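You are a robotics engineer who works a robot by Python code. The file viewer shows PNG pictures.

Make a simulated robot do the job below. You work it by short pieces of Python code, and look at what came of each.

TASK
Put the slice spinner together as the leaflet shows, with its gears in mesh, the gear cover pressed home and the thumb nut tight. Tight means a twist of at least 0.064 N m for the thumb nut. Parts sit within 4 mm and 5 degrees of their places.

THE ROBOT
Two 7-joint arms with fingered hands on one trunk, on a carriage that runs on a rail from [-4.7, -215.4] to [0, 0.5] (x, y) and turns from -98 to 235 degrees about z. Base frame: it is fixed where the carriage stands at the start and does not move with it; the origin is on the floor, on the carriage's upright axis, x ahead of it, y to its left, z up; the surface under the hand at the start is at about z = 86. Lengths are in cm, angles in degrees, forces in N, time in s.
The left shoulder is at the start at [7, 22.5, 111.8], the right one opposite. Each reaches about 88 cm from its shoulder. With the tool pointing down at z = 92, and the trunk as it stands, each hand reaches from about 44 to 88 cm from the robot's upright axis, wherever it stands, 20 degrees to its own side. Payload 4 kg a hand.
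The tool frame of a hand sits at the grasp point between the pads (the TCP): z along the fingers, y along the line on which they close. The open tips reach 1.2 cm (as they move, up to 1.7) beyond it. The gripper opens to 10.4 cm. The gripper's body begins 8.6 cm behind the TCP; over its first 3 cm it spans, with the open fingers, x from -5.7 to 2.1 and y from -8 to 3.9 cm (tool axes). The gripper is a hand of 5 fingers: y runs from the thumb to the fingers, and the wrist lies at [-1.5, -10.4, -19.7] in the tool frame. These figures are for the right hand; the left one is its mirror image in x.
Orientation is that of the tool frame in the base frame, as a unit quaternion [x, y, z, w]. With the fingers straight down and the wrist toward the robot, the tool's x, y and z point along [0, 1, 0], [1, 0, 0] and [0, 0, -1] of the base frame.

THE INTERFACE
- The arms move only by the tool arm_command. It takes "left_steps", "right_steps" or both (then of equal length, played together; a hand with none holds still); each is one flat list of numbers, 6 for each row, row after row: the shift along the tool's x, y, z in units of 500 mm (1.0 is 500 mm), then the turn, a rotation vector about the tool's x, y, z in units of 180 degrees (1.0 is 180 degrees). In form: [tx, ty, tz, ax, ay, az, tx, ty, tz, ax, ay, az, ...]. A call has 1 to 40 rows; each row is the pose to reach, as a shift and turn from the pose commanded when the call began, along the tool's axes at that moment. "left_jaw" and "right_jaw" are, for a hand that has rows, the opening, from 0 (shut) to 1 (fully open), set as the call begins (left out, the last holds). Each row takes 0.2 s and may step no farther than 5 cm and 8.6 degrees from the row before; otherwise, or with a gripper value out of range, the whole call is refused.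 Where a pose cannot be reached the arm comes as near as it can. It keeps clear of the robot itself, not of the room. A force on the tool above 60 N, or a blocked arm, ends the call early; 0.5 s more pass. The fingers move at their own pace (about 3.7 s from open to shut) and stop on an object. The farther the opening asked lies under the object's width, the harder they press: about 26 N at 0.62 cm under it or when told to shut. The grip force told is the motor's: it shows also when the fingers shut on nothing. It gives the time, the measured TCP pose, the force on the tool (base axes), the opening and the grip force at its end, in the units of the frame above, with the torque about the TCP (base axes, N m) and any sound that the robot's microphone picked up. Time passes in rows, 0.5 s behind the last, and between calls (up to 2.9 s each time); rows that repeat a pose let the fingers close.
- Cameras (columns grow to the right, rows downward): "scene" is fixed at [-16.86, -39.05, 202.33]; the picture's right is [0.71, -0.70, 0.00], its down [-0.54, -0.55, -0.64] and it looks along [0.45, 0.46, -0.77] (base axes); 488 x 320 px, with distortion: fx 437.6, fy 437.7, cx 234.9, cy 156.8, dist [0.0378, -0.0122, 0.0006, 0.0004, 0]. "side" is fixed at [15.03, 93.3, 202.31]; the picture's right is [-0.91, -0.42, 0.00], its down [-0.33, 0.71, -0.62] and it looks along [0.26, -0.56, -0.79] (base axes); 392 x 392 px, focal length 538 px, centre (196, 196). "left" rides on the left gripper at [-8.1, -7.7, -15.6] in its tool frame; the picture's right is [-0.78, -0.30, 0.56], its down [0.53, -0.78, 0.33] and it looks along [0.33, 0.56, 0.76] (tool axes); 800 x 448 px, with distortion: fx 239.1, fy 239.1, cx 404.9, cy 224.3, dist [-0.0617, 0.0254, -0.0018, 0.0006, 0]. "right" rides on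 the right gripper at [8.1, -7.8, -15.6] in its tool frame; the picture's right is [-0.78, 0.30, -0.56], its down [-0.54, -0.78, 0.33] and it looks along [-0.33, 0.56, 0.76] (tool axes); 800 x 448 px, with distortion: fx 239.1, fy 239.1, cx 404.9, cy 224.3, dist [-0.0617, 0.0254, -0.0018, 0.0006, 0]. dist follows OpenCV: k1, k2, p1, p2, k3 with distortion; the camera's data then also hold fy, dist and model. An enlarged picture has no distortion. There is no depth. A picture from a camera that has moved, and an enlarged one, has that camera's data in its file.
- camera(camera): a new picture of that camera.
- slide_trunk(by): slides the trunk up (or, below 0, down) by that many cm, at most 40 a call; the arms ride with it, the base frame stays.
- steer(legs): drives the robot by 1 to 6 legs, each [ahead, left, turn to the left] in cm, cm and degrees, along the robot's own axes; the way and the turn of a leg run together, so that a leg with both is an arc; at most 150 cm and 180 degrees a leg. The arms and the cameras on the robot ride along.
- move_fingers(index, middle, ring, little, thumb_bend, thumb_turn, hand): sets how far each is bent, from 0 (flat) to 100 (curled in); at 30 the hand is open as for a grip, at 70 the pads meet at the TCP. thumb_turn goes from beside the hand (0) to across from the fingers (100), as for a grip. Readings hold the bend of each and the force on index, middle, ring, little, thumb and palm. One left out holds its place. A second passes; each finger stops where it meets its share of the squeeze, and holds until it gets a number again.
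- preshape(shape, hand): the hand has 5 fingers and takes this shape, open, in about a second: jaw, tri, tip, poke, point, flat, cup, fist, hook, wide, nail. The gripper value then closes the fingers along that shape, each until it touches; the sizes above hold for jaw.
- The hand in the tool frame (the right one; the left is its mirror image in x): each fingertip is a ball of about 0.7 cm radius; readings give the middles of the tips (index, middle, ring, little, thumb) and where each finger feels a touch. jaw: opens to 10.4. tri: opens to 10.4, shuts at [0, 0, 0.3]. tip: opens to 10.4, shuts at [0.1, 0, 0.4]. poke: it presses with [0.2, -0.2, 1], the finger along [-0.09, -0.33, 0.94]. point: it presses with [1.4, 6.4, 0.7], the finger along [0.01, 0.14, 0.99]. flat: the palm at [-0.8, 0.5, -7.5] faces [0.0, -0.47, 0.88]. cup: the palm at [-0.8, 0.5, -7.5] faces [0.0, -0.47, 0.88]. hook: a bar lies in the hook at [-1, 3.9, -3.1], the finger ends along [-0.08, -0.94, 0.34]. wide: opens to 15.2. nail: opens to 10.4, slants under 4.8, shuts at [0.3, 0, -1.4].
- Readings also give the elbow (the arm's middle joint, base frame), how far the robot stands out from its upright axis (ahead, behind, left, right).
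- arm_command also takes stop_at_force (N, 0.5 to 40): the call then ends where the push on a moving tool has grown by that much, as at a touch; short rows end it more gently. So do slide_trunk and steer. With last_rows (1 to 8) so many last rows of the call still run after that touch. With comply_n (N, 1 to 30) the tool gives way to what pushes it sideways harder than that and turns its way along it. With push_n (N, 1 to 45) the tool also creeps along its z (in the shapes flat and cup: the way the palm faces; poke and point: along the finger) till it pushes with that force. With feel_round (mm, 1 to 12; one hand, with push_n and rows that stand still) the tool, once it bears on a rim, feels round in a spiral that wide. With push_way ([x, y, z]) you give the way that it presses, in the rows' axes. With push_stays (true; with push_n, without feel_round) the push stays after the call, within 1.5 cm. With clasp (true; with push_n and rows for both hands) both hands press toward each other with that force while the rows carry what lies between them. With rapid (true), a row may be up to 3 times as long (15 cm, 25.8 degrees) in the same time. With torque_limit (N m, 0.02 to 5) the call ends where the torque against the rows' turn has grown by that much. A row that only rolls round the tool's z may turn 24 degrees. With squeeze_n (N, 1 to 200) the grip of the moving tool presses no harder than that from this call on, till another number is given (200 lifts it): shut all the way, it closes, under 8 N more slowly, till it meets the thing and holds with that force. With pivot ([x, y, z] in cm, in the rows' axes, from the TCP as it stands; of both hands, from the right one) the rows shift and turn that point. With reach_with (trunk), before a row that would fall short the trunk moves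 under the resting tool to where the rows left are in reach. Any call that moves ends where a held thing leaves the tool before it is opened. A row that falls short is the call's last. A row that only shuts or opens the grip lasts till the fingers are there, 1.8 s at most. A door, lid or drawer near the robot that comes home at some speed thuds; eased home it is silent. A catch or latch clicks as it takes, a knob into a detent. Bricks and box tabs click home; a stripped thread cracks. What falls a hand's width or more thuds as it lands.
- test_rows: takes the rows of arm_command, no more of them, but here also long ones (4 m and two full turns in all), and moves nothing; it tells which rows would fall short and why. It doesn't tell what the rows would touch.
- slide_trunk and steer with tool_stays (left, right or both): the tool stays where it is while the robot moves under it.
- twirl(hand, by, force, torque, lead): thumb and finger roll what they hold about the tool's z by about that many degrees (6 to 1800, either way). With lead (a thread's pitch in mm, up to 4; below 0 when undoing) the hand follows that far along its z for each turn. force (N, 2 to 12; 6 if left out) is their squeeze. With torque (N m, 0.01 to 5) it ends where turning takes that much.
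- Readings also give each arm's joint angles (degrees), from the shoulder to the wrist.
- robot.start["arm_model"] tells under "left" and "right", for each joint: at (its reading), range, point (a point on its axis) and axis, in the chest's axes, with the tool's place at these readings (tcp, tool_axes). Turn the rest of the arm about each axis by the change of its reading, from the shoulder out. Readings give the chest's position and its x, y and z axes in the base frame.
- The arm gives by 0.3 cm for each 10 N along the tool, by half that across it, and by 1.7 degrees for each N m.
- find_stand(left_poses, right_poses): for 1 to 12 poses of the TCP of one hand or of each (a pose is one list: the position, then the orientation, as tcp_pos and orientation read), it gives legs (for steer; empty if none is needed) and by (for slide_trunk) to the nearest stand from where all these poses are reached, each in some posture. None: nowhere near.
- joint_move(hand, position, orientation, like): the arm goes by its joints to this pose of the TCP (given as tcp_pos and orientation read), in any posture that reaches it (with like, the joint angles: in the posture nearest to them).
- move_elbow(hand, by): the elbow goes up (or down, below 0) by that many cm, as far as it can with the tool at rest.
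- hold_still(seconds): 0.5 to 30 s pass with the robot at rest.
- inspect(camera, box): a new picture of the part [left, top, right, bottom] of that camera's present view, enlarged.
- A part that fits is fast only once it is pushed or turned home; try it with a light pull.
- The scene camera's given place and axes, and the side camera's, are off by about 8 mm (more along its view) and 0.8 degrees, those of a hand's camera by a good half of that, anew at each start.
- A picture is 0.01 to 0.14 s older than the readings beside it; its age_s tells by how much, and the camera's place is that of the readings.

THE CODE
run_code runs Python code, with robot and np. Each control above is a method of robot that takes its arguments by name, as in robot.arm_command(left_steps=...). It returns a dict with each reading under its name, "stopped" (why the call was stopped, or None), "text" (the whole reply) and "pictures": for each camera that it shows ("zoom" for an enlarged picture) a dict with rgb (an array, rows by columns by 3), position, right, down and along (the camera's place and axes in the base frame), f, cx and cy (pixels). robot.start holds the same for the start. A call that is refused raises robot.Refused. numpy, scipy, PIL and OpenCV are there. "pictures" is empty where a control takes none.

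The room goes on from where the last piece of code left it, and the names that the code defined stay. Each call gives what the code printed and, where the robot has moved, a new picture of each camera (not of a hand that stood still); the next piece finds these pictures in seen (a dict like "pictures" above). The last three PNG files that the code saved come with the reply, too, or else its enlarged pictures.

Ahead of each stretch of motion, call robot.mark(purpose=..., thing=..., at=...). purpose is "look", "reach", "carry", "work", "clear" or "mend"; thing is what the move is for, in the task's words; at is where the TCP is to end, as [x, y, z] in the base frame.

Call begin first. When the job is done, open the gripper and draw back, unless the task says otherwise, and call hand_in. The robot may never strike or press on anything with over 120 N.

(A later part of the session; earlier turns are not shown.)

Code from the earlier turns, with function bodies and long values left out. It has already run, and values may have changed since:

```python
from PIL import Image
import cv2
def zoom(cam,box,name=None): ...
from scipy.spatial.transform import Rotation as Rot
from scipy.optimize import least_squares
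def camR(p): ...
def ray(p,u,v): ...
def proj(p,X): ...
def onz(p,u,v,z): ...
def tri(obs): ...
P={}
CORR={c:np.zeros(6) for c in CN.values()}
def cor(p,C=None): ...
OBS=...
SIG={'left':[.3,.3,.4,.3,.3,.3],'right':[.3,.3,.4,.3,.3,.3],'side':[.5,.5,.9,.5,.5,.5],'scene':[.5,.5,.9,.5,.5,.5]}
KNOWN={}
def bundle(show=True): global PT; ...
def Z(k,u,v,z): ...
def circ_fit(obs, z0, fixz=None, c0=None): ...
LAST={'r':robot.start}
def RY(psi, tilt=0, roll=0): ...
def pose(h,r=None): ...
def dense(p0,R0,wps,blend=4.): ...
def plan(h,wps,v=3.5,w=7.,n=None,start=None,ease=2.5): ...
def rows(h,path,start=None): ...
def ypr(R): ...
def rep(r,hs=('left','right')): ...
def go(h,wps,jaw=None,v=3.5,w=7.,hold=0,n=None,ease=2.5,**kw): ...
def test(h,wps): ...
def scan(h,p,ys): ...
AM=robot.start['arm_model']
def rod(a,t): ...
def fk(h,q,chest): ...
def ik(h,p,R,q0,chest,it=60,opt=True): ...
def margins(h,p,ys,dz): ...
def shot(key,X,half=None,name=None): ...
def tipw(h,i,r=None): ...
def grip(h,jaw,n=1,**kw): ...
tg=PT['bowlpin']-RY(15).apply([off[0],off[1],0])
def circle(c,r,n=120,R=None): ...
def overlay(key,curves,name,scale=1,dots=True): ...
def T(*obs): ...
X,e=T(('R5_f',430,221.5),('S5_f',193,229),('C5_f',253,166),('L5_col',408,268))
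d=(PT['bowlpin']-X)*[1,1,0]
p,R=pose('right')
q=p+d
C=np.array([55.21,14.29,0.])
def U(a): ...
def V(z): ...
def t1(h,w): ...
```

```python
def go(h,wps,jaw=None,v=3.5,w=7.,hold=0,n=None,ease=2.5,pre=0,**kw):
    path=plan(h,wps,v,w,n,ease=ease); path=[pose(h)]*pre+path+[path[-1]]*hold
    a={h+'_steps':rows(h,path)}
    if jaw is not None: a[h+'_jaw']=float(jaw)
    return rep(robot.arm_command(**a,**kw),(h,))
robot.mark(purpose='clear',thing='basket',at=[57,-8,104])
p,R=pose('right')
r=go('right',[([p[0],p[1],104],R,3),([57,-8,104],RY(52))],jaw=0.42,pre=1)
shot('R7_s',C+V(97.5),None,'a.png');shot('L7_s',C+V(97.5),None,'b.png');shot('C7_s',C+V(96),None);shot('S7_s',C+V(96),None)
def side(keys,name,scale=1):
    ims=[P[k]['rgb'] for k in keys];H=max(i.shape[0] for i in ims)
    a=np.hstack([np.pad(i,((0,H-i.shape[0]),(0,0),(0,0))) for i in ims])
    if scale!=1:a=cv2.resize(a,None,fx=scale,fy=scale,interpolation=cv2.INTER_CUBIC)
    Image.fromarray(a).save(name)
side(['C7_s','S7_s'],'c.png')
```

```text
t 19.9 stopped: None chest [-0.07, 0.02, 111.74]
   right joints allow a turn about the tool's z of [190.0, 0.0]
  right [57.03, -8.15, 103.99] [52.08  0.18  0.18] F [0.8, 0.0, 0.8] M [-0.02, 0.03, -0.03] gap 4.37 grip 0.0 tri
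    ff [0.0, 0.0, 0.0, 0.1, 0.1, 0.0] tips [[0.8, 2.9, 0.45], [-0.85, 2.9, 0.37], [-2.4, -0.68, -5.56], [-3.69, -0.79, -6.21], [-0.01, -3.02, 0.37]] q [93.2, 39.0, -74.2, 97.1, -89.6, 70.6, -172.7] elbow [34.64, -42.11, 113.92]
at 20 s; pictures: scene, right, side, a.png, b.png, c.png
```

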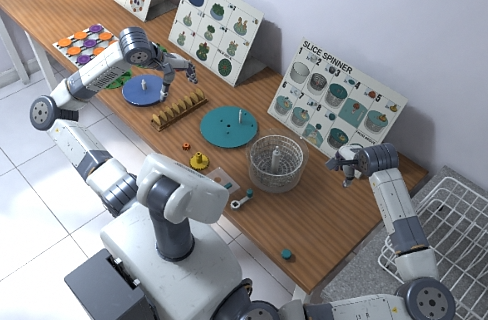

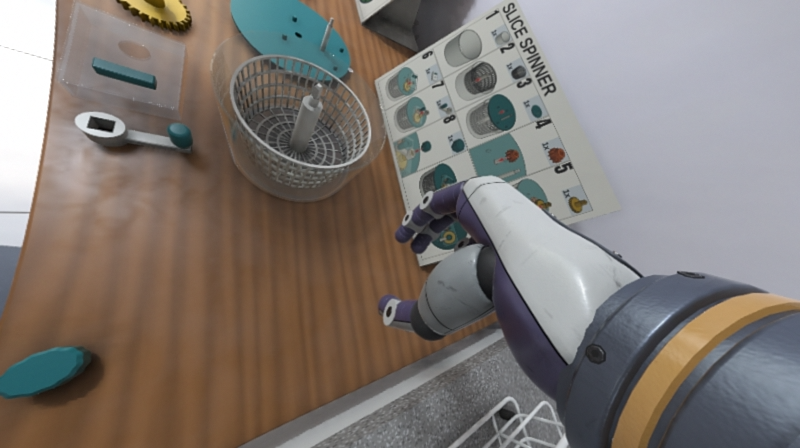

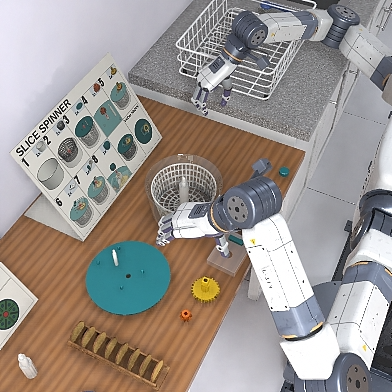

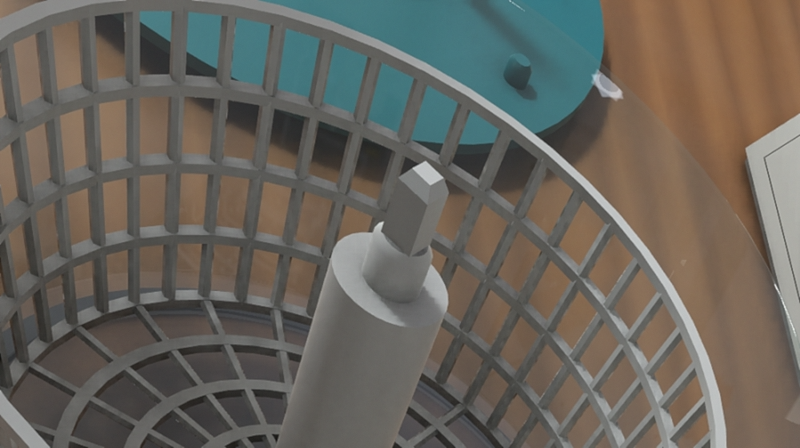

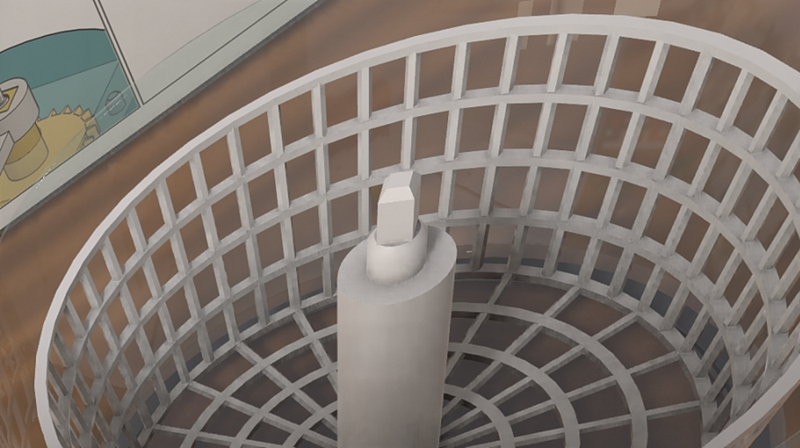

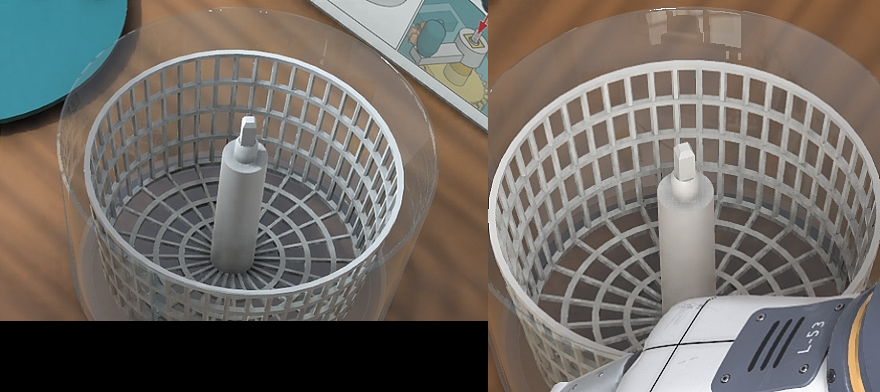

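```python
shot('R7_lid',PT['lidhole']+[3,-1,2],None,'a.png');shot('R7_crank',[39,13.4,88],75,'b.png');shot('R7_cov',[38.3,22,88],100,'c.png')
for th in(-20,-30,-40):
    print(th,'lid',t1('left',[([65,36.7,97],RY(-22,9)),([65,36.7,88],RY(-22,9)),([65,36.7,103],RY(-22,9)),(C+7.2*U(th)+V(103),RY(th,9)),(C+7.2*U(th)+V(98),RY(th,9))]))
for y in(5,15,25,35):
    print(y,'small',t1('left',[([41,42.8,87.5],RY(y)),([41,42.8,104],RY(y)),(C+V(106),RY(y)),(C+V(98.3),RY(y))]))
rng=np.random.default_rng(0)
def postures(h,p,R,dz=0,n=40):
    lo,hi=np.array(AM[h]['range']).T; out=[]
    for i in range(n):
        q,e,m,pts=ik(h,p,R,rng.uniform(lo,hi),[0,0,111.8+dz],70)
        if e<.01 and m>-3 and not any(np.abs(q-o[0]).max()<20 for o in out): out.append((q,m,pts[3]))
    for o in sorted(out,key=lambda o:-o[1]): print('   ',o[0].round(0),round(o[1]),o[2].round(0))
for nm,p,R in[('lidpick',[65,36.7,88],RY(-22,9)),('lidplace',C+7.2*U(-35)+V(98),RY(-35,9)),('smallpick',[41,42.8,87.5],RY(15)),('smallplace',C+V(98.3),RY(20))]:
    print(nm);postures('left',p,R)
```

```text
-20 lid every row is in reach
-30 lid left hand would fall short: row 5 (row 5: joint 1, 2 at its end (1 is at the shoulder); short by 2.1 cm and 0.0 degrees; another posture of the arm reaches the last pose;
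-40 lid left hand would fall short: row 4, 5 (row 4: joint 1, 2 at its end (1 is at the shoulder); short by 0.4 cm and 0.0 degrees; another posture of the arm reaches the last po
5 small every row is in reach
15 small every row is in reach
25 small every row is in reach
35 small every row is in reach
lidpick
    [ 60.  48. -43.  74.  67. -78.  -7.] 37 [ 28.  47. 101.]
    [105. -12. 120.  74. -83. -66. -88.] 11 [ 40.  17. 120.]
    [  50.   33.  -12.   74. -135.   93.  162.] 10 [30. 40. 95.]
    [-62. 136.  34.  74. 129. -37. -14.] 4 [ 30.  45. 122.]
    [-57. 143.  19.  74. -29.  31. 153.] 4 [ 31.  42. 125.]
    [ 108.   51. -125.   74.  -70.   46.  173.] -1 [ 29.  48. 118.]
lidplace
    [101.  35. -94.  89.  89. -66.  21.] 49 [ 36.  40. 117.]
    [ 87.  33. -74.  89.  78. -78.  19.] 37 [ 36.  40. 111.]
    [  98.   35.  -89.   89.  -93.   69. -159.] 13 [ 36.  40. 116.]
    [  58.    4.  -17.   89. -149.  114.  175.] -3 [37. 24. 95.]
    [ -62.  150.   61.   89.  -74.   51. -162.] -3 [ 34.  38. 125.]
smallpick
    [-26.  63.  31. 132.  49. -79.  39.] 12 [ 2. 53. 98.]
    [ 24. 107. -44. 132.  52. -46.  69.] 12 [  5.  55. 120.]
    [ 46. 103. -61. 132.  53. -51.  63.] 12 [  3.  56. 117.]
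    [ -32.   67.   34.  132. -129.   76. -137.] 12 [  2.  54. 100.]
    [ 83. 101. -93. 132.  53. -58.  58.] 12 [  2.  56. 112.]
    [  23.  107.  -43.  132. -129.   45. -110.] 12 [  5.  55. 121.]
    [ 124.   -8.  128.  132.  -53.  -57. -123.] 12 [ 36.  19. 130.]
    [  76.  101.  -87.  132. -127.   57. -121.] 12 [  3.  56. 113.]
    [112. -16. 119. 132. 128.  69.  67.] 7 [ 38.  15. 123.]
    [  12.   15.   36.  132. -161.  114.  172.] 0 [16. 32. 80.]
    [  66.  -23.   78.  132.  -36. -102.  -80.] 0 [36. 11. 99.]
    [  24.    1.   44.  132.    3. -118.  -29.] -3 [22. 24. 81.]
smallplace
    [ 113.   37. -107.  113.   69.  -84.   97.] 31 [ 33.  42. 122.]
    [ 112.   38. -105.  113. -112.   85.  -84.] 30 [ 33.  42. 122.]
    [-54. 147.  58. 113.  75. -73. 100.] 0 [ 32.  40. 128.]
    [ -54.  147.   58.  113. -105.   73.  -80.] 0 [ 32.  39. 128.]
at 20 s; pictures: scene, side, a.png, b.png, c.png
```

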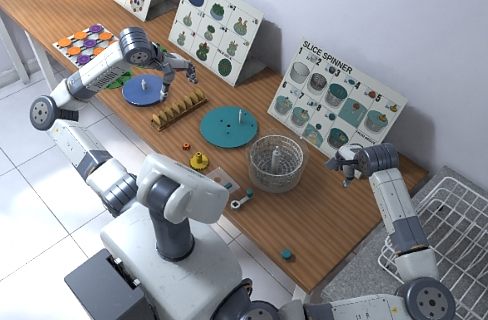

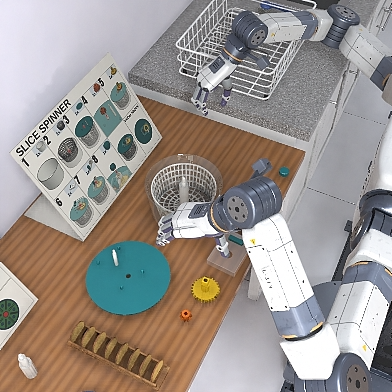

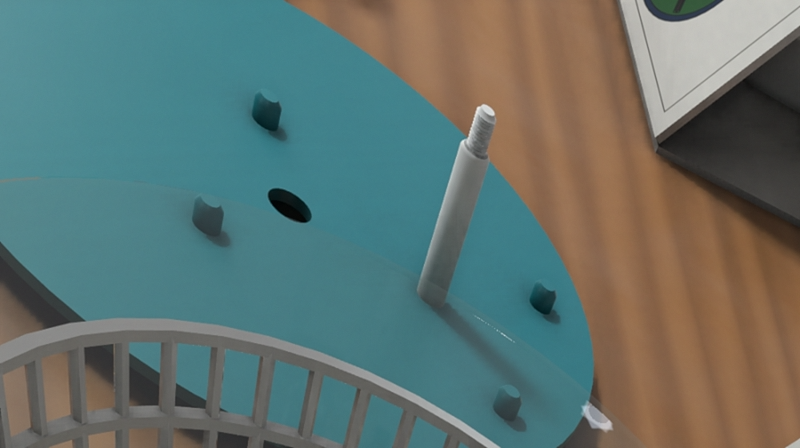

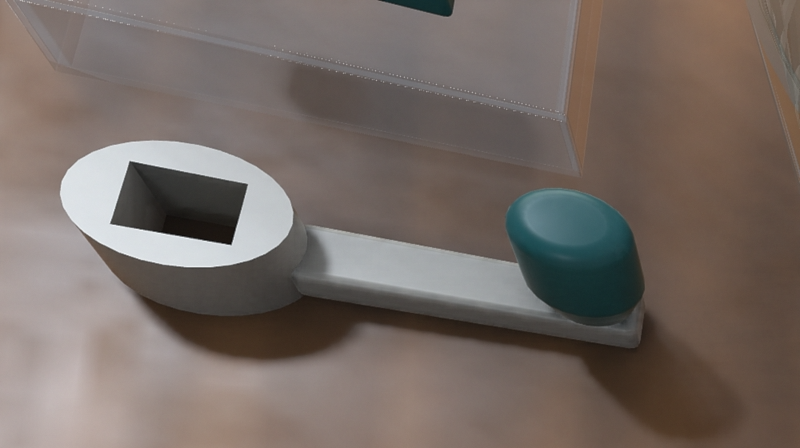

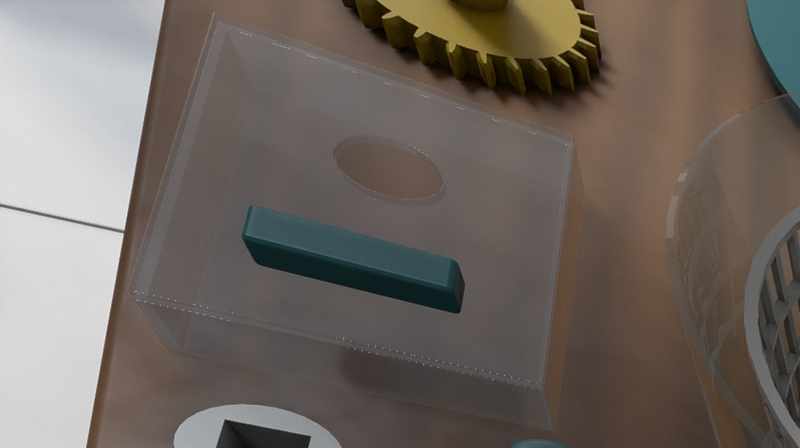

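```python
for n,uv in dict(lidhole=(290,205),posttop=(487,110),pegA=(546,286),pegB=(511,391),pegC=(267,95),pegD=(208,202)).items(): OBS[n].append(('R7_lid',)+uv)
OBS['crankhub'].append(('R7_crank',179,202)); OBS['coverhole'].append(('R7_cov',389,168)); OBS['covc1'].append(('R7_cov',574,138)); OBS['covc2'].append(('R7_cov',544,391)); OBS['covc4']=[('R7_cov',214,13),('S_gear',273,185),('L_cov',212,421)]
OBS['leafBL'].append(('R7_s',746,147))
OBS['shaft']=[('R7_s',428,172),('L7_s',401,180),('C7_s',248,120),('S7_s',195,147)]
OBS['colseat']=[('R7_s',390,279),('L7_s',397,265),('C7_s',244,158),('S7_s',196.5,191)]
PERR={}
def pkey(p): return (p['cam'],)+tuple(np.round(p['position'],2))
TCPC={'left':None,'right':None}
for h in TCPC:
    p=robot.start['pictures'][h]; TCPC[h]=camR(p).T@(np.array(robot.start[h+'_tcp_pos'])-p['position'])
def cor(p,C=None,E=None):
    c=(C or CORR)[p['cam']]
    if '_R' not in p:
        U_,_,Vt=np.linalg.svd(camR(p)); p['_R']=U_@Vt
    R=p['_R']; pos=np.array(p['position'],float)
    e=(PERR if E is None else E).get(pkey(p))
    if e is not None:
        t=pos+R@TCPC[p['cam']]; D=Rot.from_rotvec(np.radians(e[3:])).as_matrix(); pos=t+e[:3]+D@(pos-t); R=D@R
    q={k:v for k,v in p.items() if k!='_R'}; q['position']=pos+R@c[:3]
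    q['right'],q['down'],q['along']=(R@Rot.from_rotvec(np.radians(c[3:])).as_matrix()).T; return q
VERT=[]
def bundle(show=True):
    global PT
    cams=list(CORR); names=list(OBS); pk=sorted({pkey(P[k]) for n in names for k,u,v in OBS[n] if P[k]['cam'] in TCPC}); o=24+6*len(pk)
    x0=np.concatenate([CORR[c] for c in cams]+[PERR.get(k,np.zeros(6)) for k in pk]+[ (tri([(cor(P[k]),u,v) for k,u,v in OBS[n]])[0] if n not in KNOWN else np.array(KNOWN[n][0],float)) for n in names])
    by={}
    for i,n in enumerate(names):
        for k,u,v in OBS[n]: by.setdefault(k,[]).append((i,u,v))
    by={k:np.array(v) for k,v in by.items()}
    def res(x,det=False):
        Cc={c:x[6*i:6*i+6] for i,c in enumerate(cams)}; E={k:x[24+6*i:30+6*i] for i,k in enumerate(pk)}; X=x[o:].reshape(-1,3); r=[];D={}
        for k,a in by.items():
            e=proj(cor(P[k],Cc,E),X[a[:,0].astype(int)])-a[:,1:]; r+=list(e.ravel()/1.2)
            if det:
                for i,ee in zip(a[:,0],e): D.setdefault(names[int(i)],[]).append((k,ee.round(1).tolist()))
        for n in KNOWN: r+=list((X[names.index(n)]-np.array(KNOWN[n][0]))/np.array(KNOWN[n][1]))
        for a,b in SAMEZ: r.append((X[names.index(a),2]-X[names.index(b),2])/.03)
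        for c in cams: r+=list(Cc[c]/SIG[c])
        for k in pk: r+=list(E[k]/[.06,.06,.06,.13,.13,.13])
        return D if det else np.array(r)
    s=least_squares(res,x0,loss='soft_l1',f_scale=2)
    for i,c in enumerate(cams): CORR[c]=s.x[6*i:6*i+6]
    for i,k in enumerate(pk): PERR[k]=s.x[24+6*i:30+6*i]
    PT={n:X for n,X in zip(names,s.x[o:].reshape(-1,3))}
    sd=np.sqrt(np.diag(np.linalg.inv(s.jac.T@s.jac)))
    if show:
        D=res(s.x,True)
        for i,c in enumerate(cams): print(c,CORR[c],'+-',sd[6*i:6*i+6].round(2))
        if show is True:
            for k in pk: print(k[0],np.array(k[1:]),PERR[k].round(2))
        for i,n in enumerate(names):
            if show is True or n in show: print(n,PT[n].round(2),'+-',sd[o+3*i:o+3+3*i].round(2),D[n])
SAMEZ=[('pegA','pegB'),('pegB','pegC'),('pegC','pegD'),('leafBL','leafBR'),('leafTL','leafTR'),('covc1','covc2')]
bundle()
q0=np.array(LAST['r']['left_joint angles'])
q1,e,m,pts=ik('left',[64.5,36.9,99],RY(-22,9),[90,50,-85,74,85,-62,0],[0,0,111.8],40,opt=False);print(q1,e,m,pts[3])
for t in np.linspace(0,1,9):
    x,M,pts,_=fk('left',q0+(q1-q0)*t,[0,0,111.8]); print(x.round(1),ypr(Rot.from_matrix(M)),pts[3].round(0))
```

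```text
left [-0.169  0.186 -0.6    0.148  0.076  0.112] +- [0.17 0.15 0.17 0.18 0.15 0.16]
right [ 0.187  0.158  0.307  0.124 -0.19   0.319] +- [0.09 0.09 0.14 0.13 0.13 0.14]
side [ 0.011  0.065  0.325  0.575 -0.086  0.02 ] +- [0.38 0.36 0.4  0.15 0.16 0.15]
scene [ 0.042  0.041 -0.236 -0.616  0.372 -0.178] +- [0.35 0.35 0.38 0.14 0.14 0.15]
left [ 31.7   32.62 131.3 ] [ 0.   -0.01  0.01 -0.05 -0.01 -0.01]
left [ 31.73  32.63 131.34] [ 0.    0.02 -0.    0.01 -0.05 -0.01]
left [ 31.75  32.61 131.34] [-0.01  0.    0.    0.02  0.05 -0.03]
right [ 41.81  -1.59 116.52] [-0.02 -0.04  0.02  0.02 -0.01  0.01]
right [ 45.73  20.11 115.94] [-0.01 -0.06 -0.02 -0.08  0.01  0.05]
right [ 45.82  -9.14 119.42] [-0.03  0.    0.01  0.03  0.08  0.01]
right [ 47.84  -3.68 109.79] [ 0.02  0.05 -0.03 -0.01 -0.02 -0.03]
right [ 56.01   7.24 128.28] [ 0.04 -0.    0.02  0.06 -0.04 -0.06]
lidhole [58.48 39.37 87.01] +- [0.13 0.14 0.16] [('L_lid', [0.4, -0.2]), ('S_lid', [0.3, 0.0]), ('C_lid', [0.1, 0.0]), ('R4_lid', [0.3, -0.9]), ('R7_lid', [-1.1, 0.7])]
posttop [62.7  37.64 93.25] +- [0.13 0.13 0.15] [('L_lid', [-0.5, -0.6]), ('S_lid', [0.3, -0.2]), ('C_lid', [-0.5, 0.1]), ('R4_lid', [-0.0, -0.1]), ('R7_lid', [-0.3, 0.3])]
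pegA [66.89 39.42 87.81] +- [0.14 0.14 0.16] [('L_lid', [0.2, -0.2]), ('S_lid', [0.2, -0.1]), ('C_lid', [-0.3, 0.2]), ('R4_lid', [0.0, 0.9]), ('R7_lid', [0.3, -1.9]), ('R_lid', [0.3, -1.1])]
pegB [64.49 33.44 87.82] +- [0.12 0.12 0.15] [('L_lid', [-0.7, 1.4]), ('S_lid', [0.1, 0.9]), ('C_lid', [0.1, -0.1]), ('R4_lid', [0.4, 0.2]), ('R7_lid', [-0.0, -0.0]), ('R_lid', [0.2, 0.3])]
pegC [58.16 42.91 87.82] +- [0.14 0.15 0.15] [('L_lid', [-0.2, 0.2]), ('S_lid', [0.7, 0.1]), ('C_lid', [0.5, 0.3]), ('R4_lid', [-0.6, -0.1]), ('R7_lid', [0.9, 0.9])]
pegD [55.76 36.97 87.81] +- [0.12 0.13 0.15] [('L_lid', [0.9, 0.7]), ('S_lid', [0.3, 0.0]), ('C_lid', [0.7, -0.1]), ('R4_lid', [-0.0, 0.1]), ('R7_lid', [0.9, -1.0])]
biggear [39.99 34.53 90.9 ] +- [0.13 0.13 0.19] [('L_gear', [0.1, 0.3]), ('S_gear', [-0.8, -0.4]), ('C_gear', [-0.1, 0.1])]
smallgear [41.26 42.74 87.55] +- [0.15 0.15 0.19] [('L_gear', [-0.1, 0.0]), ('S_gear', [-0.1, -0.2]), ('C_gear', [-0.1, 0.2])]
shafttop [50.67 -8.53 97.56] +- [0.1  0.1  0.16] [('R_bask', [0.5, 0.2]), ('S_bask', [-1.5, 0.2]), ('C_bask', [-1.2, 0.5])]
bowlpin [55.33 14.21 90.81] +- [0.1  0.1  0.15] [('C_gear', [0.3, -0.2]), ('L_bowl', [0.3, 0.5]), ('R_bowl', [0.1, 0.2]), ('R1_pin', [-0.1, -0.0]), ('R2_pin', [0.0, -0.0])]
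crankhub [36.36 13.56 87.58] +- [0.11 0.11 0.15] [('C_gear', [-0.1, 0.2]), ('L_cov', [0.4, 0.3]), ('R7_crank', [0.3, -0.2])]
coverhole [38.59 23.99 88.06] +- [0.12 0.11 0.15] [('C_gear', [0.1, 0.4]), ('L_cov', [0.6, -0.2]), ('R4_cov', [-0.1, -0.7]), ('R7_cov', [-0.3, -0.0])]
covc1 [42.78 27.59 87.9 ] +- [0.12 0.12 0.15] [('S_gear', [-1.0, -0.3]), ('C_gear', [-0.6, 0.1]), ('L_cov', [-0.6, 0.2]), ('R7_cov', [-0.7, 1.1])]
covc2 [41.92 16.83 87.89] +- [0.11 0.1  0.15] [('C_gear', [-0.1, 0.8]), ('L_cov', [-1.0, 0.5]), ('R4_cov', [1.3, 1.9]), ('R7_cov', [0.6, -1.8])]
covc4 [35.06 28.23 88.01] +- [0.13 0.13 0.16] [('S_gear', [-0.7, 2.4]), ('L_cov', [-0.1, -3.0]), ('R7_cov', [-0.9, 0.2])]
nut [34.96 -8.56 87.82] +- [0.13 0.13 0.2 ] [('S_bask', [0.2, 0.1]), ('C_bask', [0.2, -0.1])]
leafBL [74.28 34.99 86.36] +- [0.15 0.15 0.17] [('R_leaf', [-0.4, 0.1]), ('S_leaf', [0.5, 0.5]), ('L_leaf', [-0.9, -0.2]), ('C_leaf', [-0.4, 0.5]), ('R7_s', [0.1, 0.6])]
leafBR [72.92 -6.87 86.35] +- [0.14 0.1  0.17] [('R_leaf', [-2.0, 0.1]), ('S_leaf', [-1.1, -0.6]), ('L_leaf', [0.7, -0.4]), ('R1_lf', [0.0, -0.2])]
leafTR [ 87.88  -7.51 112.11] +- [0.19 0.15 0.17] [('R_leaf', [-0.5, -0.5]), ('S_leaf', [-0.1, 0.2]), ('C_leaf', [0.5, 1.7])]
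leafTL [ 89.44  34.25 112.11] +- [0.22 0.16 0.17] [('S_leaf', [0.2, -0.7]), ('L_leaf', [-0.0, -0.1]), ('C_leaf', [-0.8, -0.8])]
col2 [ 56.98 -10.4   95.06] +- [0.12 0.1  0.17] [('R1_col2', [0.0, 0.2]), ('S1_col', [0.6, 0.7]), ('R2_col', [0.3, -0.4])]
t1i [ 53.69  -7.05 100.49] +- [0.08 0.08 0.1 ] [('R1_col2', [0.1, 0.0]), ('S1_col', [0.2, 0.3])]
t1m [ 54.04  -8.71 100.57] +- [0.09 0.08 0.1 ] [('R1_col2', [0.1, 0.1])]
top2 [ 56.99 -10.46  97.8 ] +- [0.14 0.13 0.19] [('R2_col', [-0.6, 0.2]), ('S2_col', [-0.6, -2.4])]
b4foot [55.17 14.08 92.81] +- [0.12 0.12 0.24] [('R4_col', [0.5, -0.6]), ('L4_col', [0.2, 1.3]), ('S4_col', [0.6, -0.8])]
b4col [ 55.38  13.98 100.91] +- [0.14 0.13 0.22] [('R4_col', [-0.4, 0.1]), ('L4_col', [0.1, -0.9]), ('S4_col', [-0.4, 0.8])]
b4top [ 55.27  14.05 103.89] +- [0.15 0.13 0.21] [('R4_col', [-0.6, 0.2]), ('L4_col', [-0.2, 0.1]), ('S4_col', [-0.2, -2.8])]
shaft [55.34 14.28 98.96] +- [0.09 0.09 0.13] [('R7_s', [-0.3, 0.1]), ('L7_s', [-0.2, -0.2]), ('C7_s', [0.7, -0.6]), ('S7_s', [0.4, 0.4])]
colseat [55.31 14.27 96.07] +- [0.09 0.09 0.13] [('R7_s', [0.2, 0.3]), ('L7_s', [0.3, 0.1]), ('C7_s', [0.1, -2.3]), ('S7_s', [0.8, 0.8])]
[ 95.083  55.065 -83.314  73.756  91.32  -73.279  -3.245] 6.674543590267051e-16 41.72084495204574 [ 28.001  49.236 113.892]
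[ 39.4  40.8 115.7] [-0.   -0.06 -0.1 ] [  8.  56. 116.]
[ 41.8  42.7 113.1] [-0.51  0.96 -6.68] [  9.  57. 113.]
[ 44.7  43.5 110.1] [ -2.43   1.88 -12.11] [ 10.  56. 110.]
[ 48.   43.1 107. ] [ -5.48   2.67 -15.91] [ 13.  56. 108.]
[ 51.6  41.6 104.1] [ -9.29   3.44 -17.65] [ 16.  55. 107.]
[ 55.1  39.6 101.6] [-13.41   4.34 -17.04] [ 19.  54. 107.]
[58.5 37.7 99.8] [-17.3    5.53 -13.91] [ 23.  53. 109.]
[61.6 36.6 98.8] [-20.37   7.11  -8.2 ] [ 26.  51. 111.]
[64.5 36.9 99. ] [-22.   9.   0.] [ 28.  49. 114.]
at 20 s; pictures: none, as the robot has not moved
```

```python
p2,R2=np.array([56.93,-10.42,94.24]),RY(9.82)
def tool(X,p,R): return R.inv().apply(np.array(X)-p).round(2)
for nm,a,b in[('thumbIP',(302,425),(280,211)),('idxDIP',(378,37),(116,205)),('ringDIP',(588,146),(214,126))]:
    X,e=T(('R2_col',)+a,('S2_col',)+b);print(nm,tool(X,p2,R2),e)
p5,R5=np.array([55.5,14.3,99.29]),RY(15.27)
X,e=T(('R5_col',565,302),('L5_col',511,68),('S5_f',265,54));print('MCP at gap1.3',tool(X,p5,R5),e)
X,e=T(('R5_col',460,262),('L5_col',461,148),('S5_f',246,112));print('IP at gap1.3',tool(X,p5,R5),e)
X,e=T(('R5_col',477,86),('L5_col',326,148),('S5_f',136.5,124));print('DIP at gap1.3',tool(X,p5,R5),e)
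X,e=T(('R5_col',535,25),('L5_col',301,101),('S5_f',114.5,86.5));print('PIP at gap1.3',tool(X,p5,R5),e)
p,R=pose('right')
shot('L8_h',p+V(4),None,'a.png');shot('S8_h',p+V(4),None,'b.png')
shot('R8_l',[56,29.5,86.5],None,'c.png')
lid=circ_fit([('L_lid',165,250),('L_lid',400,27),('L_lid',569,180),('L_lid',330,421),('L_lid',500,344),('S_lid',40,205),('S_lid',210,59),('S_lid',356,185),('C_lid',73,160),('C_lid',245,37),('C_lid',415,160),('R4_lid',458,0),('R4_lid',650,150),('R4_lid',776,420),('R_lid',392,240),('R_lid',250,63),('R7_lid',595,375),('R7_lid',400,76)],86.8)[0];print(lid)
h0=PT['lidhole']
overlay('R4_lid',[circle(h0,.62,30),circle(h0-V(.3),.62,30),circle(h0,lid[2],200)],'c.png')
```

```text
thumbIP [ 0.98 -4.21 -1.91] [0.001 0.001]
idxDIP [ 1.72  3.59 -1.02] [0.019 0.019]
ringDIP [ 1.27 -0.89 -7.11] [0.252 0.252]
MCP at gap1.3 [-0.13 -3.26 -4.34] [0.029 0.042 0.02 ]
IP at gap1.3 [ 0.86 -2.63 -1.69] [0.045 0.041 0.012]
DIP at gap1.3 [ 1.7   1.88 -1.03] [0.033 0.038 0.005]
PIP at gap1.3 [ 1.85  2.68 -3.36] [0.032 0.067 0.047]
[58.473 39.37  10.257 87.063]
at 20 s; pictures: a.png, b.png, c.png
```

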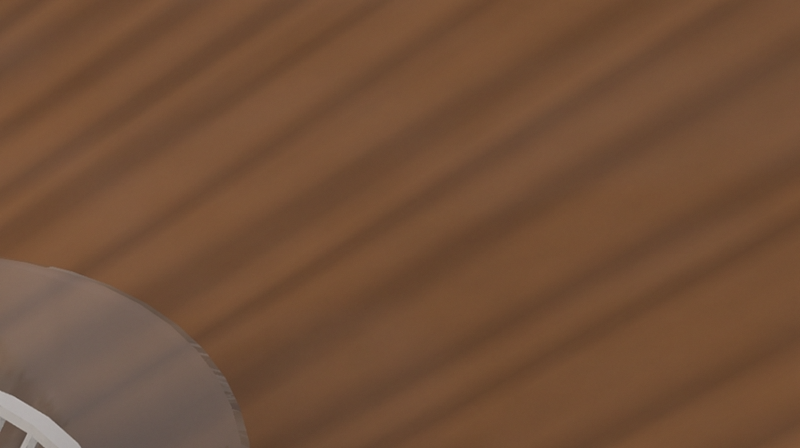

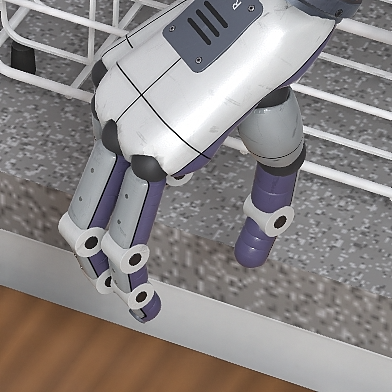

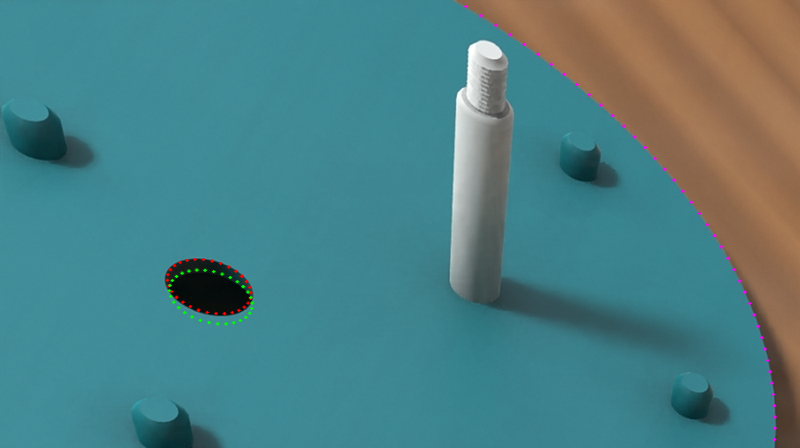

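```python
h0=PT['lidhole']; d=PT['posttop']-h0; th0=np.degrees(np.arctan2(d[1],d[0])); print(th0,np.linalg.norm(d[:2]))
Rg=RY(th0,8); g=h0+5.77*U(th0)+V(0.92)
robot.mark(purpose='reach',thing='lid',at=g.tolist())
r=rep(robot.joint_move(hand='left',position=(g+V(9)).tolist(),orientation=Rg.as_quat().tolist(),like=[95,55,-83,74,91,-73,-3]),('left',))
r=rep(robot.move_fingers(thumb_bend=53,hand='left'),('left',))
shot('L9_lid',h0+6*U(th0)+V(3),100,'a.png');shot('R9_lid',h0+6*U(th0)+V(5),None,'b.png');shot('C9_lid',h0+6*U(th0)+V(5));shot('S9_lid',h0+6*U(th0)+V(5));side(['C9_lid','S9_lid'],'c.png')
for n in['lidhole','posttop','pegA','pegB','pegC','pegD']: print(n,proj(cor(P['L9_lid']),PT[n]),proj(cor(P['R9_lid']),PT[n]))
for i in(0,1,2,4): print(i,tipw('left',i),[proj(cor(P[k]),tipw('left',i)).round(0).tolist() for k in('L9_lid','R9_lid','C9_lid','S9_lid')])
```

```text
-22.30492440242749 4.568262423154532
t 23.8 stopped: None chest [-0.01, 0.01, 112.02]
  left [63.81, 37.12, 96.96] [-22.51   8.15  -0.22] F [0.3, 0.2, -1.0] M [0.03, 0.01, 0.03] gap 10.38 grip 0.1 jaw
    ff [0.1, 0.0, 0.0, 0.1, 0.0, 0.1] tips [[-0.56, 5.75, 0.32], [1.09, 5.85, 0.41], [2.82, 5.98, 0.02], [4.25, 5.68, -1.83], [-0.05, -5.88, 0.18]] q [89.5, 57.3, -78.7, 76.9, 89.0, -71.5, -3.2] elbow [26.88, 49.86, 112.4]
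t 24.9 stopped: None chest [-0.02, 0.01, 112.02]
   left_mean force [-0.09, 0.27, 0.12]
   right_mean force [0.09, -0.12, 0.03]
  left [63.79, 37.12, 96.95] [-22.51   7.99  -0.18] F [0.6, 0.7, -0.3] M [-0.04, 0.0, -0.01] gap 7.43 grip 0.0 fingers
    ff [0.0, 0.0, 0.0, 0.0, 0.0, 0.1] tips [[-0.56, 5.75, 0.32], [1.09, 5.85, 0.41], [2.82, 5.98, 0.02], [4.25, 5.68, -1.83], [-0.52, -3.13, 0.3]] q [89.5, 57.3, -78.7, 76.9, 88.9, -71.5, -3.1] elbow [26.88, 49.86, 112.4]
lidhole [[536.523 425.629]] [[173.446 204.952]]
posttop [[368.894 263.6  ]] [[370.781 109.511]]
pegA [[312.616 221.914]] [[431.262 283.366]]
pegB [[489.372 114.386]] [[395.677 390.099]]
pegC [[455.84  538.346]] [[152.447  95.291]]
pegD [[677.923 441.374]] [[ 93.12  200.217]]
0 [68.795 34.439 95.836] [[[227.0, -10.0]], [[608.0, 192.0]], [[333.0, 97.0]], [[117.0, 52.0]]]
1 [69.506 35.93  95.728] [[[178.0, 25.0]], [[616.0, 170.0]], [[323.0, 80.0]], [[82.0, 75.0]]]
2 [70.337 37.46  96.09 ] [[[116.0, 52.0]], [[633.0, 136.0]], [[314.0, 56.0]], [[43.0, 91.0]]]
4 [60.689 37.841 97.09 ] [[[354.0, 338.0]], [[340.0, -73.0]], [[194.0, 120.0]], [[246.0, 170.0]]]
at 25 s; pictures: scene, left, side, a.png, b.png, c.png
```

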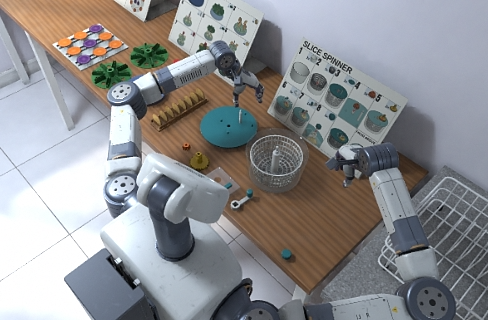

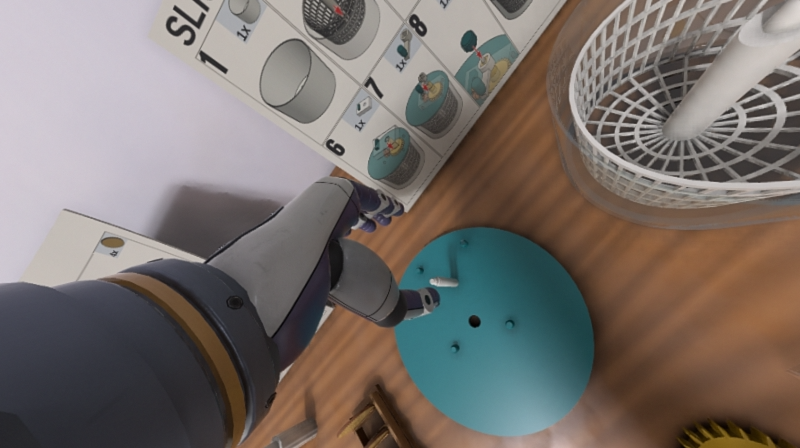

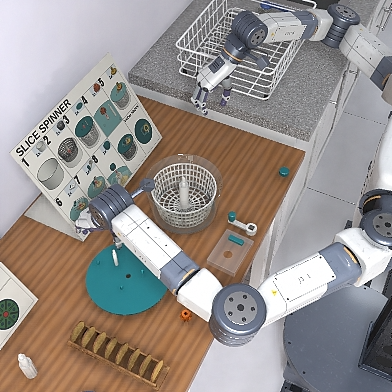

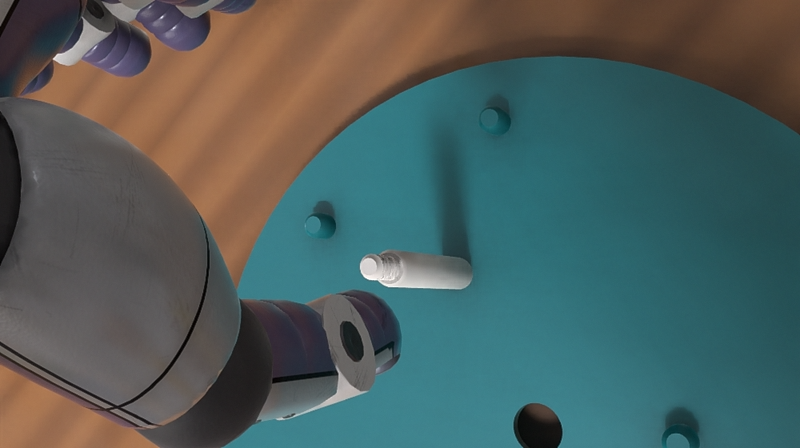

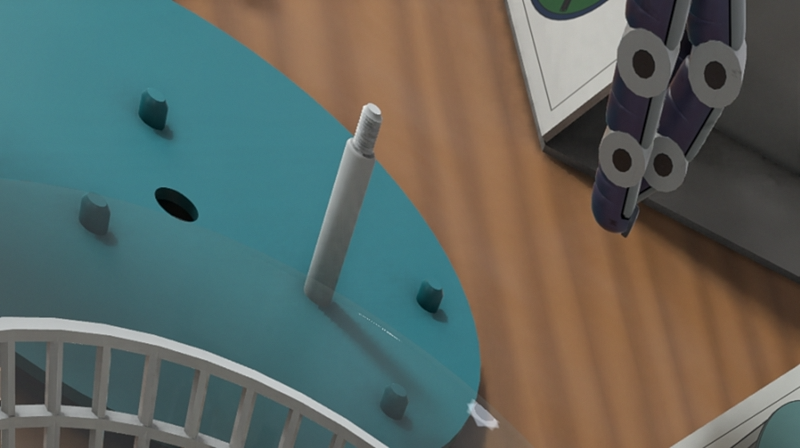

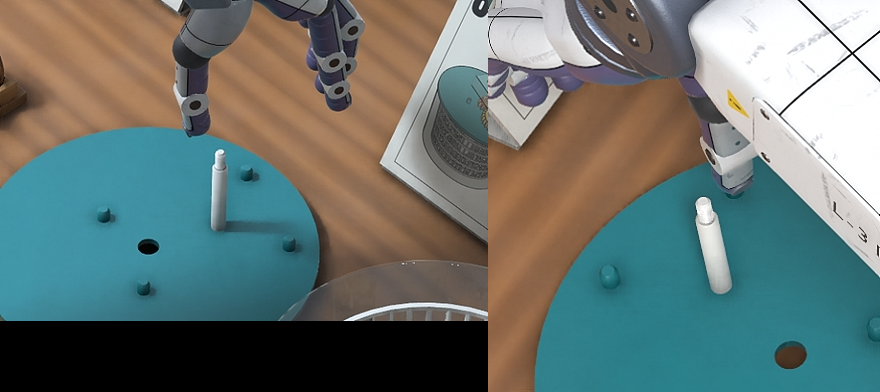

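```python
print(LAST['r']['right_bend'],LAST['r']['left_bend'])
for n,uv in dict(lidhole=(538.5,428),posttop=(368,267),pegA=(313,226),pegB=(490,119),pegD=(678,441)).items(): OBS[n].append(('L9_lid',)+uv)
OBS['t9t']=[('L9_lid',363,330),('C9_lid',197,123),('S9_lid',246,178)]
OBS['t9ip']=[('L9_lid',351,341),('C9_lid',191,104),('S9_lid',222,155)]
OBS['t9dip']=[('R9_lid',622,160),('C9_lid',339,91)]
OBS['t9i']=[('R9_lid',613,210),('C9_lid',338,100)]
bundle(['lidhole','posttop','t9t','t9ip','t9dip','t9i','shaft'])
p,R=pose('left')
for n in['t9t','t9ip','t9dip','t9i']: print(n,tool(PT[n],p,R))
shot('L9_f',tipw('left',1),None,'a.png');shot('R9_t',tipw('left',4)+[3,-1,0],None,'b.png');shot('L9_b',PT['shaft'],90,'c.png')
print([proj(cor(P[k]),tipw('left',i)).round(0).tolist() for k in('L9_f','R9_t') for i in(0,1,2,4)],proj(cor(P['L9_b']),[PT['shaft'],PT['colseat']]))
```

```text
[53.0, 54.0, 95.0, 96.0, 52.0, 100.0] [30.0, 30.0, 30.0, 30.0, 55.0, 97.0]
left [-0.312  0.181 -0.673  0.116  0.167  0.163] +- [0.14 0.13 0.16 0.15 0.14 0.14]
right [ 0.179  0.151  0.286  0.137 -0.221  0.3  ] +- [0.09 0.09 0.13 0.13 0.13 0.13]
side [ 0.127 -0.044  0.074  0.512 -0.135  0.012] +- [0.38 0.36 0.37 0.14 0.16 0.14]
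scene [ 0.198  0.127 -0.221 -0.585  0.294 -0.16 ] +- [0.35 0.35 0.36 0.14 0.14 0.15]
lidhole [58.45 39.45 86.98] +- [0.12 0.13 0.15] [('L_lid', [0.6, -0.1]), ('S_lid', [0.4, 0.1]), ('C_lid', [-0.2, -0.2]), ('R4_lid', [0.1, -0.6]), ('R7_lid', [-1.4, 0.4]), ('L9_lid', [-0.5, -0.6])]
posttop [62.73 37.76 93.21] +- [0.12 0.12 0.14] [('L_lid', [-1.0, -0.2]), ('S_lid', [-0.4, 0.5]), ('C_lid', [-0.7, -0.7]), ('R4_lid', [0.0, -0.7]), ('R7_lid', [0.2, 0.6]), ('L9_lid', [2.1, -0.4])]
shaft [55.33 14.3  98.95] +- [0.09 0.09 0.12] [('R7_s', [-0.3, 0.1]), ('L7_s', [-0.2, -0.1]), ('C7_s', [0.8, -0.9]), ('S7_s', [0.5, 0.3])]
t9t [60.9  37.9  96.49] +- [0.13 0.13 0.17] [('L9_lid', [0.3, 0.6]), ('C9_lid', [-0.5, 2.1]), ('S9_lid', [-2.6, -1.8])]
t9ip [60.53 37.75 97.97] +- [0.13 0.13 0.16] [('L9_lid', [-2.4, 0.3]), ('C9_lid', [3.0, 6.7]), ('S9_lid', [27.3, 0.3])]
t9dip [68.25 33.61 97.26] +- [0.21 0.23 0.26] [('C9_lid', [0.4, -0.4]), ('R9_lid', [-0.3, 0.0])]
t9i [69.04 34.36 95.47] +- [0.22 0.24 0.28] [('C9_lid', [-0.2, 0.2]), ('R9_lid', [0.1, -0.0])]
t9t [-0.38 -2.88  0.87]
t9ip [-0.67 -3.36 -0.56]
t9dip [-1.54  5.36 -1.06]
t9i [-0.54  6.05  0.64]
[[[475.0, 171.0]], [[401.0, 224.0]], [[307.0, 266.0]], [[670.0, 697.0]], [[556.0, 194.0]], [[564.0, 172.0]], [[581.0, 137.0]], [[288.0, -72.0]]] [[865.098 -94.823]
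 [659.261 148.493]]
at 25 s; pictures: a.png, b.png, c.png
```

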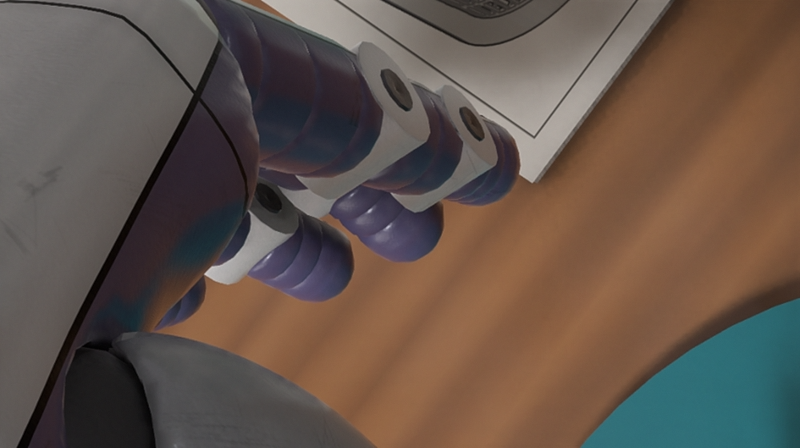

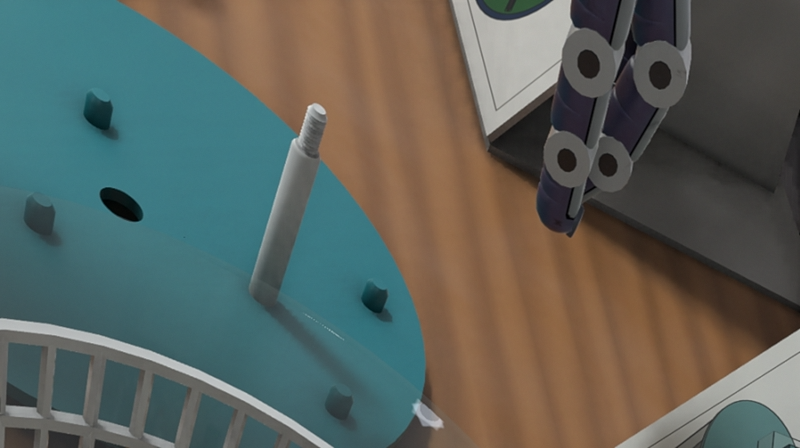

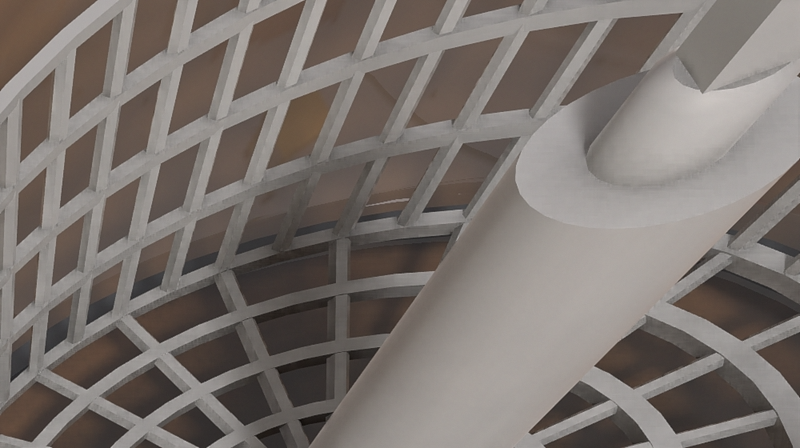

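```python
for n in('t9ip','t9t'): OBS.pop(n)
OBS['leafBL'].append(('L9_f',532,181))
bundle(['lidhole','posttop','shaft','leafBL','t9i','t9dip'])
h0=PT['lidhole']; d=PT['posttop']-h0; th0=np.degrees(np.arctan2(d[1],d[0])); print(th0)
Rg=RY(th0-1.5,9); g=h0+3.4*U(th0)-Rg.apply([0,-2.35,0.45]); g[2]=h0[2]+1.1; print(g)
r=go('left',[(g+V(1.2),Rg)],v=2.0)
def lidviews(n):
    X=h0+7*U(th0)+V(1)
    shot(f'L{n}',X,100,'a.png');shot(f'R{n}',X+V(1),None,'b.png');shot(f'C{n}',X);shot(f'S{n}',X);side([f'C{n}',f'S{n}'],'c.png',1.6)
lidviews(10)
```

```text
left [-0.186  0.139 -0.676  0.071  0.028  0.174] +- [0.14 0.13 0.15 0.15 0.14 0.14]
right [ 0.193  0.154  0.307  0.129 -0.25   0.282] +- [0.09 0.09 0.13 0.13 0.12 0.13]
side [-0.021  0.037  0.155  0.549 -0.07  -0.034] +- [0.38 0.36 0.37 0.14 0.16 0.14]
scene [ 0.119  0.024 -0.361 -0.627  0.325 -0.193] +- [0.35 0.35 0.36 0.14 0.14 0.15]
lidhole [58.44 39.42 86.98] +- [0.12 0.13 0.15] [('L_lid', [0.7, -0.1]), ('S_lid', [0.5, -0.1]), ('C_lid', [0.1, 0.2]), ('R4_lid', [0.2, -0.6]), ('R7_lid', [-1.3, 0.4]), ('L9_lid', [-0.7, -0.3])]
posttop [62.7  37.71 93.21] +- [0.12 0.12 0.14] [('L_lid', [-0.8, -0.3]), ('S_lid', [-0.1, 0.1]), ('C_lid', [-0.5, -0.0]), ('R4_lid', [0.1, -0.5]), ('R7_lid', [0.1, 0.5]), ('L9_lid', [1.0, -0.0])]
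leafBL [74.22 35.   86.33] +- [0.13 0.13 0.15] [('R_leaf', [-0.2, 0.6]), ('S_leaf', [1.0, 0.2]), ('L_leaf', [-0.3, -0.4]), ('C_leaf', [-0.3, 0.8]), ('R7_s', [-0.2, 0.7]), ('L9_f', [-0.6, 0.1])]
shaft [55.33 14.3  98.94] +- [0.09 0.09 0.12] [('R7_s', [-0.3, 0.1]), ('L7_s', [-0.2, -0.2]), ('C7_s', [0.8, -0.5]), ('S7_s', [0.4, 0.3])]
t9dip [68.29 33.65 97.22] +- [0.21 0.23 0.26] [('R9_lid', [-0.2, 0.0]), ('C9_lid', [0.3, -0.4])]
t9i [69.08 34.39 95.43] +- [0.22 0.24 0.28] [('R9_lid', [0.2, -0.0]), ('C9_lid', [-0.2, 0.2])]
-21.767400313965307
[63.79  37.211 88.083]
t 26.5 stopped: None chest [-0.02, 0.02, 112.02]
   left joints allow a turn about the tool's z of [60.0, -150.0]
  left [63.85, 37.47, 89.04] [-22.73   9.23   0.21] F [1.2, -0.6, 0.2] M [0.0, 0.03, 0.01] gap 7.43 grip 0.1 fingers
    ff [0.0, 0.1, 0.1, 0.0, 0.0, 0.0] tips [[-0.56, 5.75, 0.32], [1.09, 5.85, 0.41], [2.82, 5.98, 0.02], [4.25, 5.68, -1.83], [-0.52, -3.13, 0.3]] q [81.4, 57.2, -79.6, 76.8, 86.4, -64.1, -4.2] elbow [26.6, 49.94, 109.24]
at 26 s; pictures: scene, left, side, a.png, b.png, c.png
```

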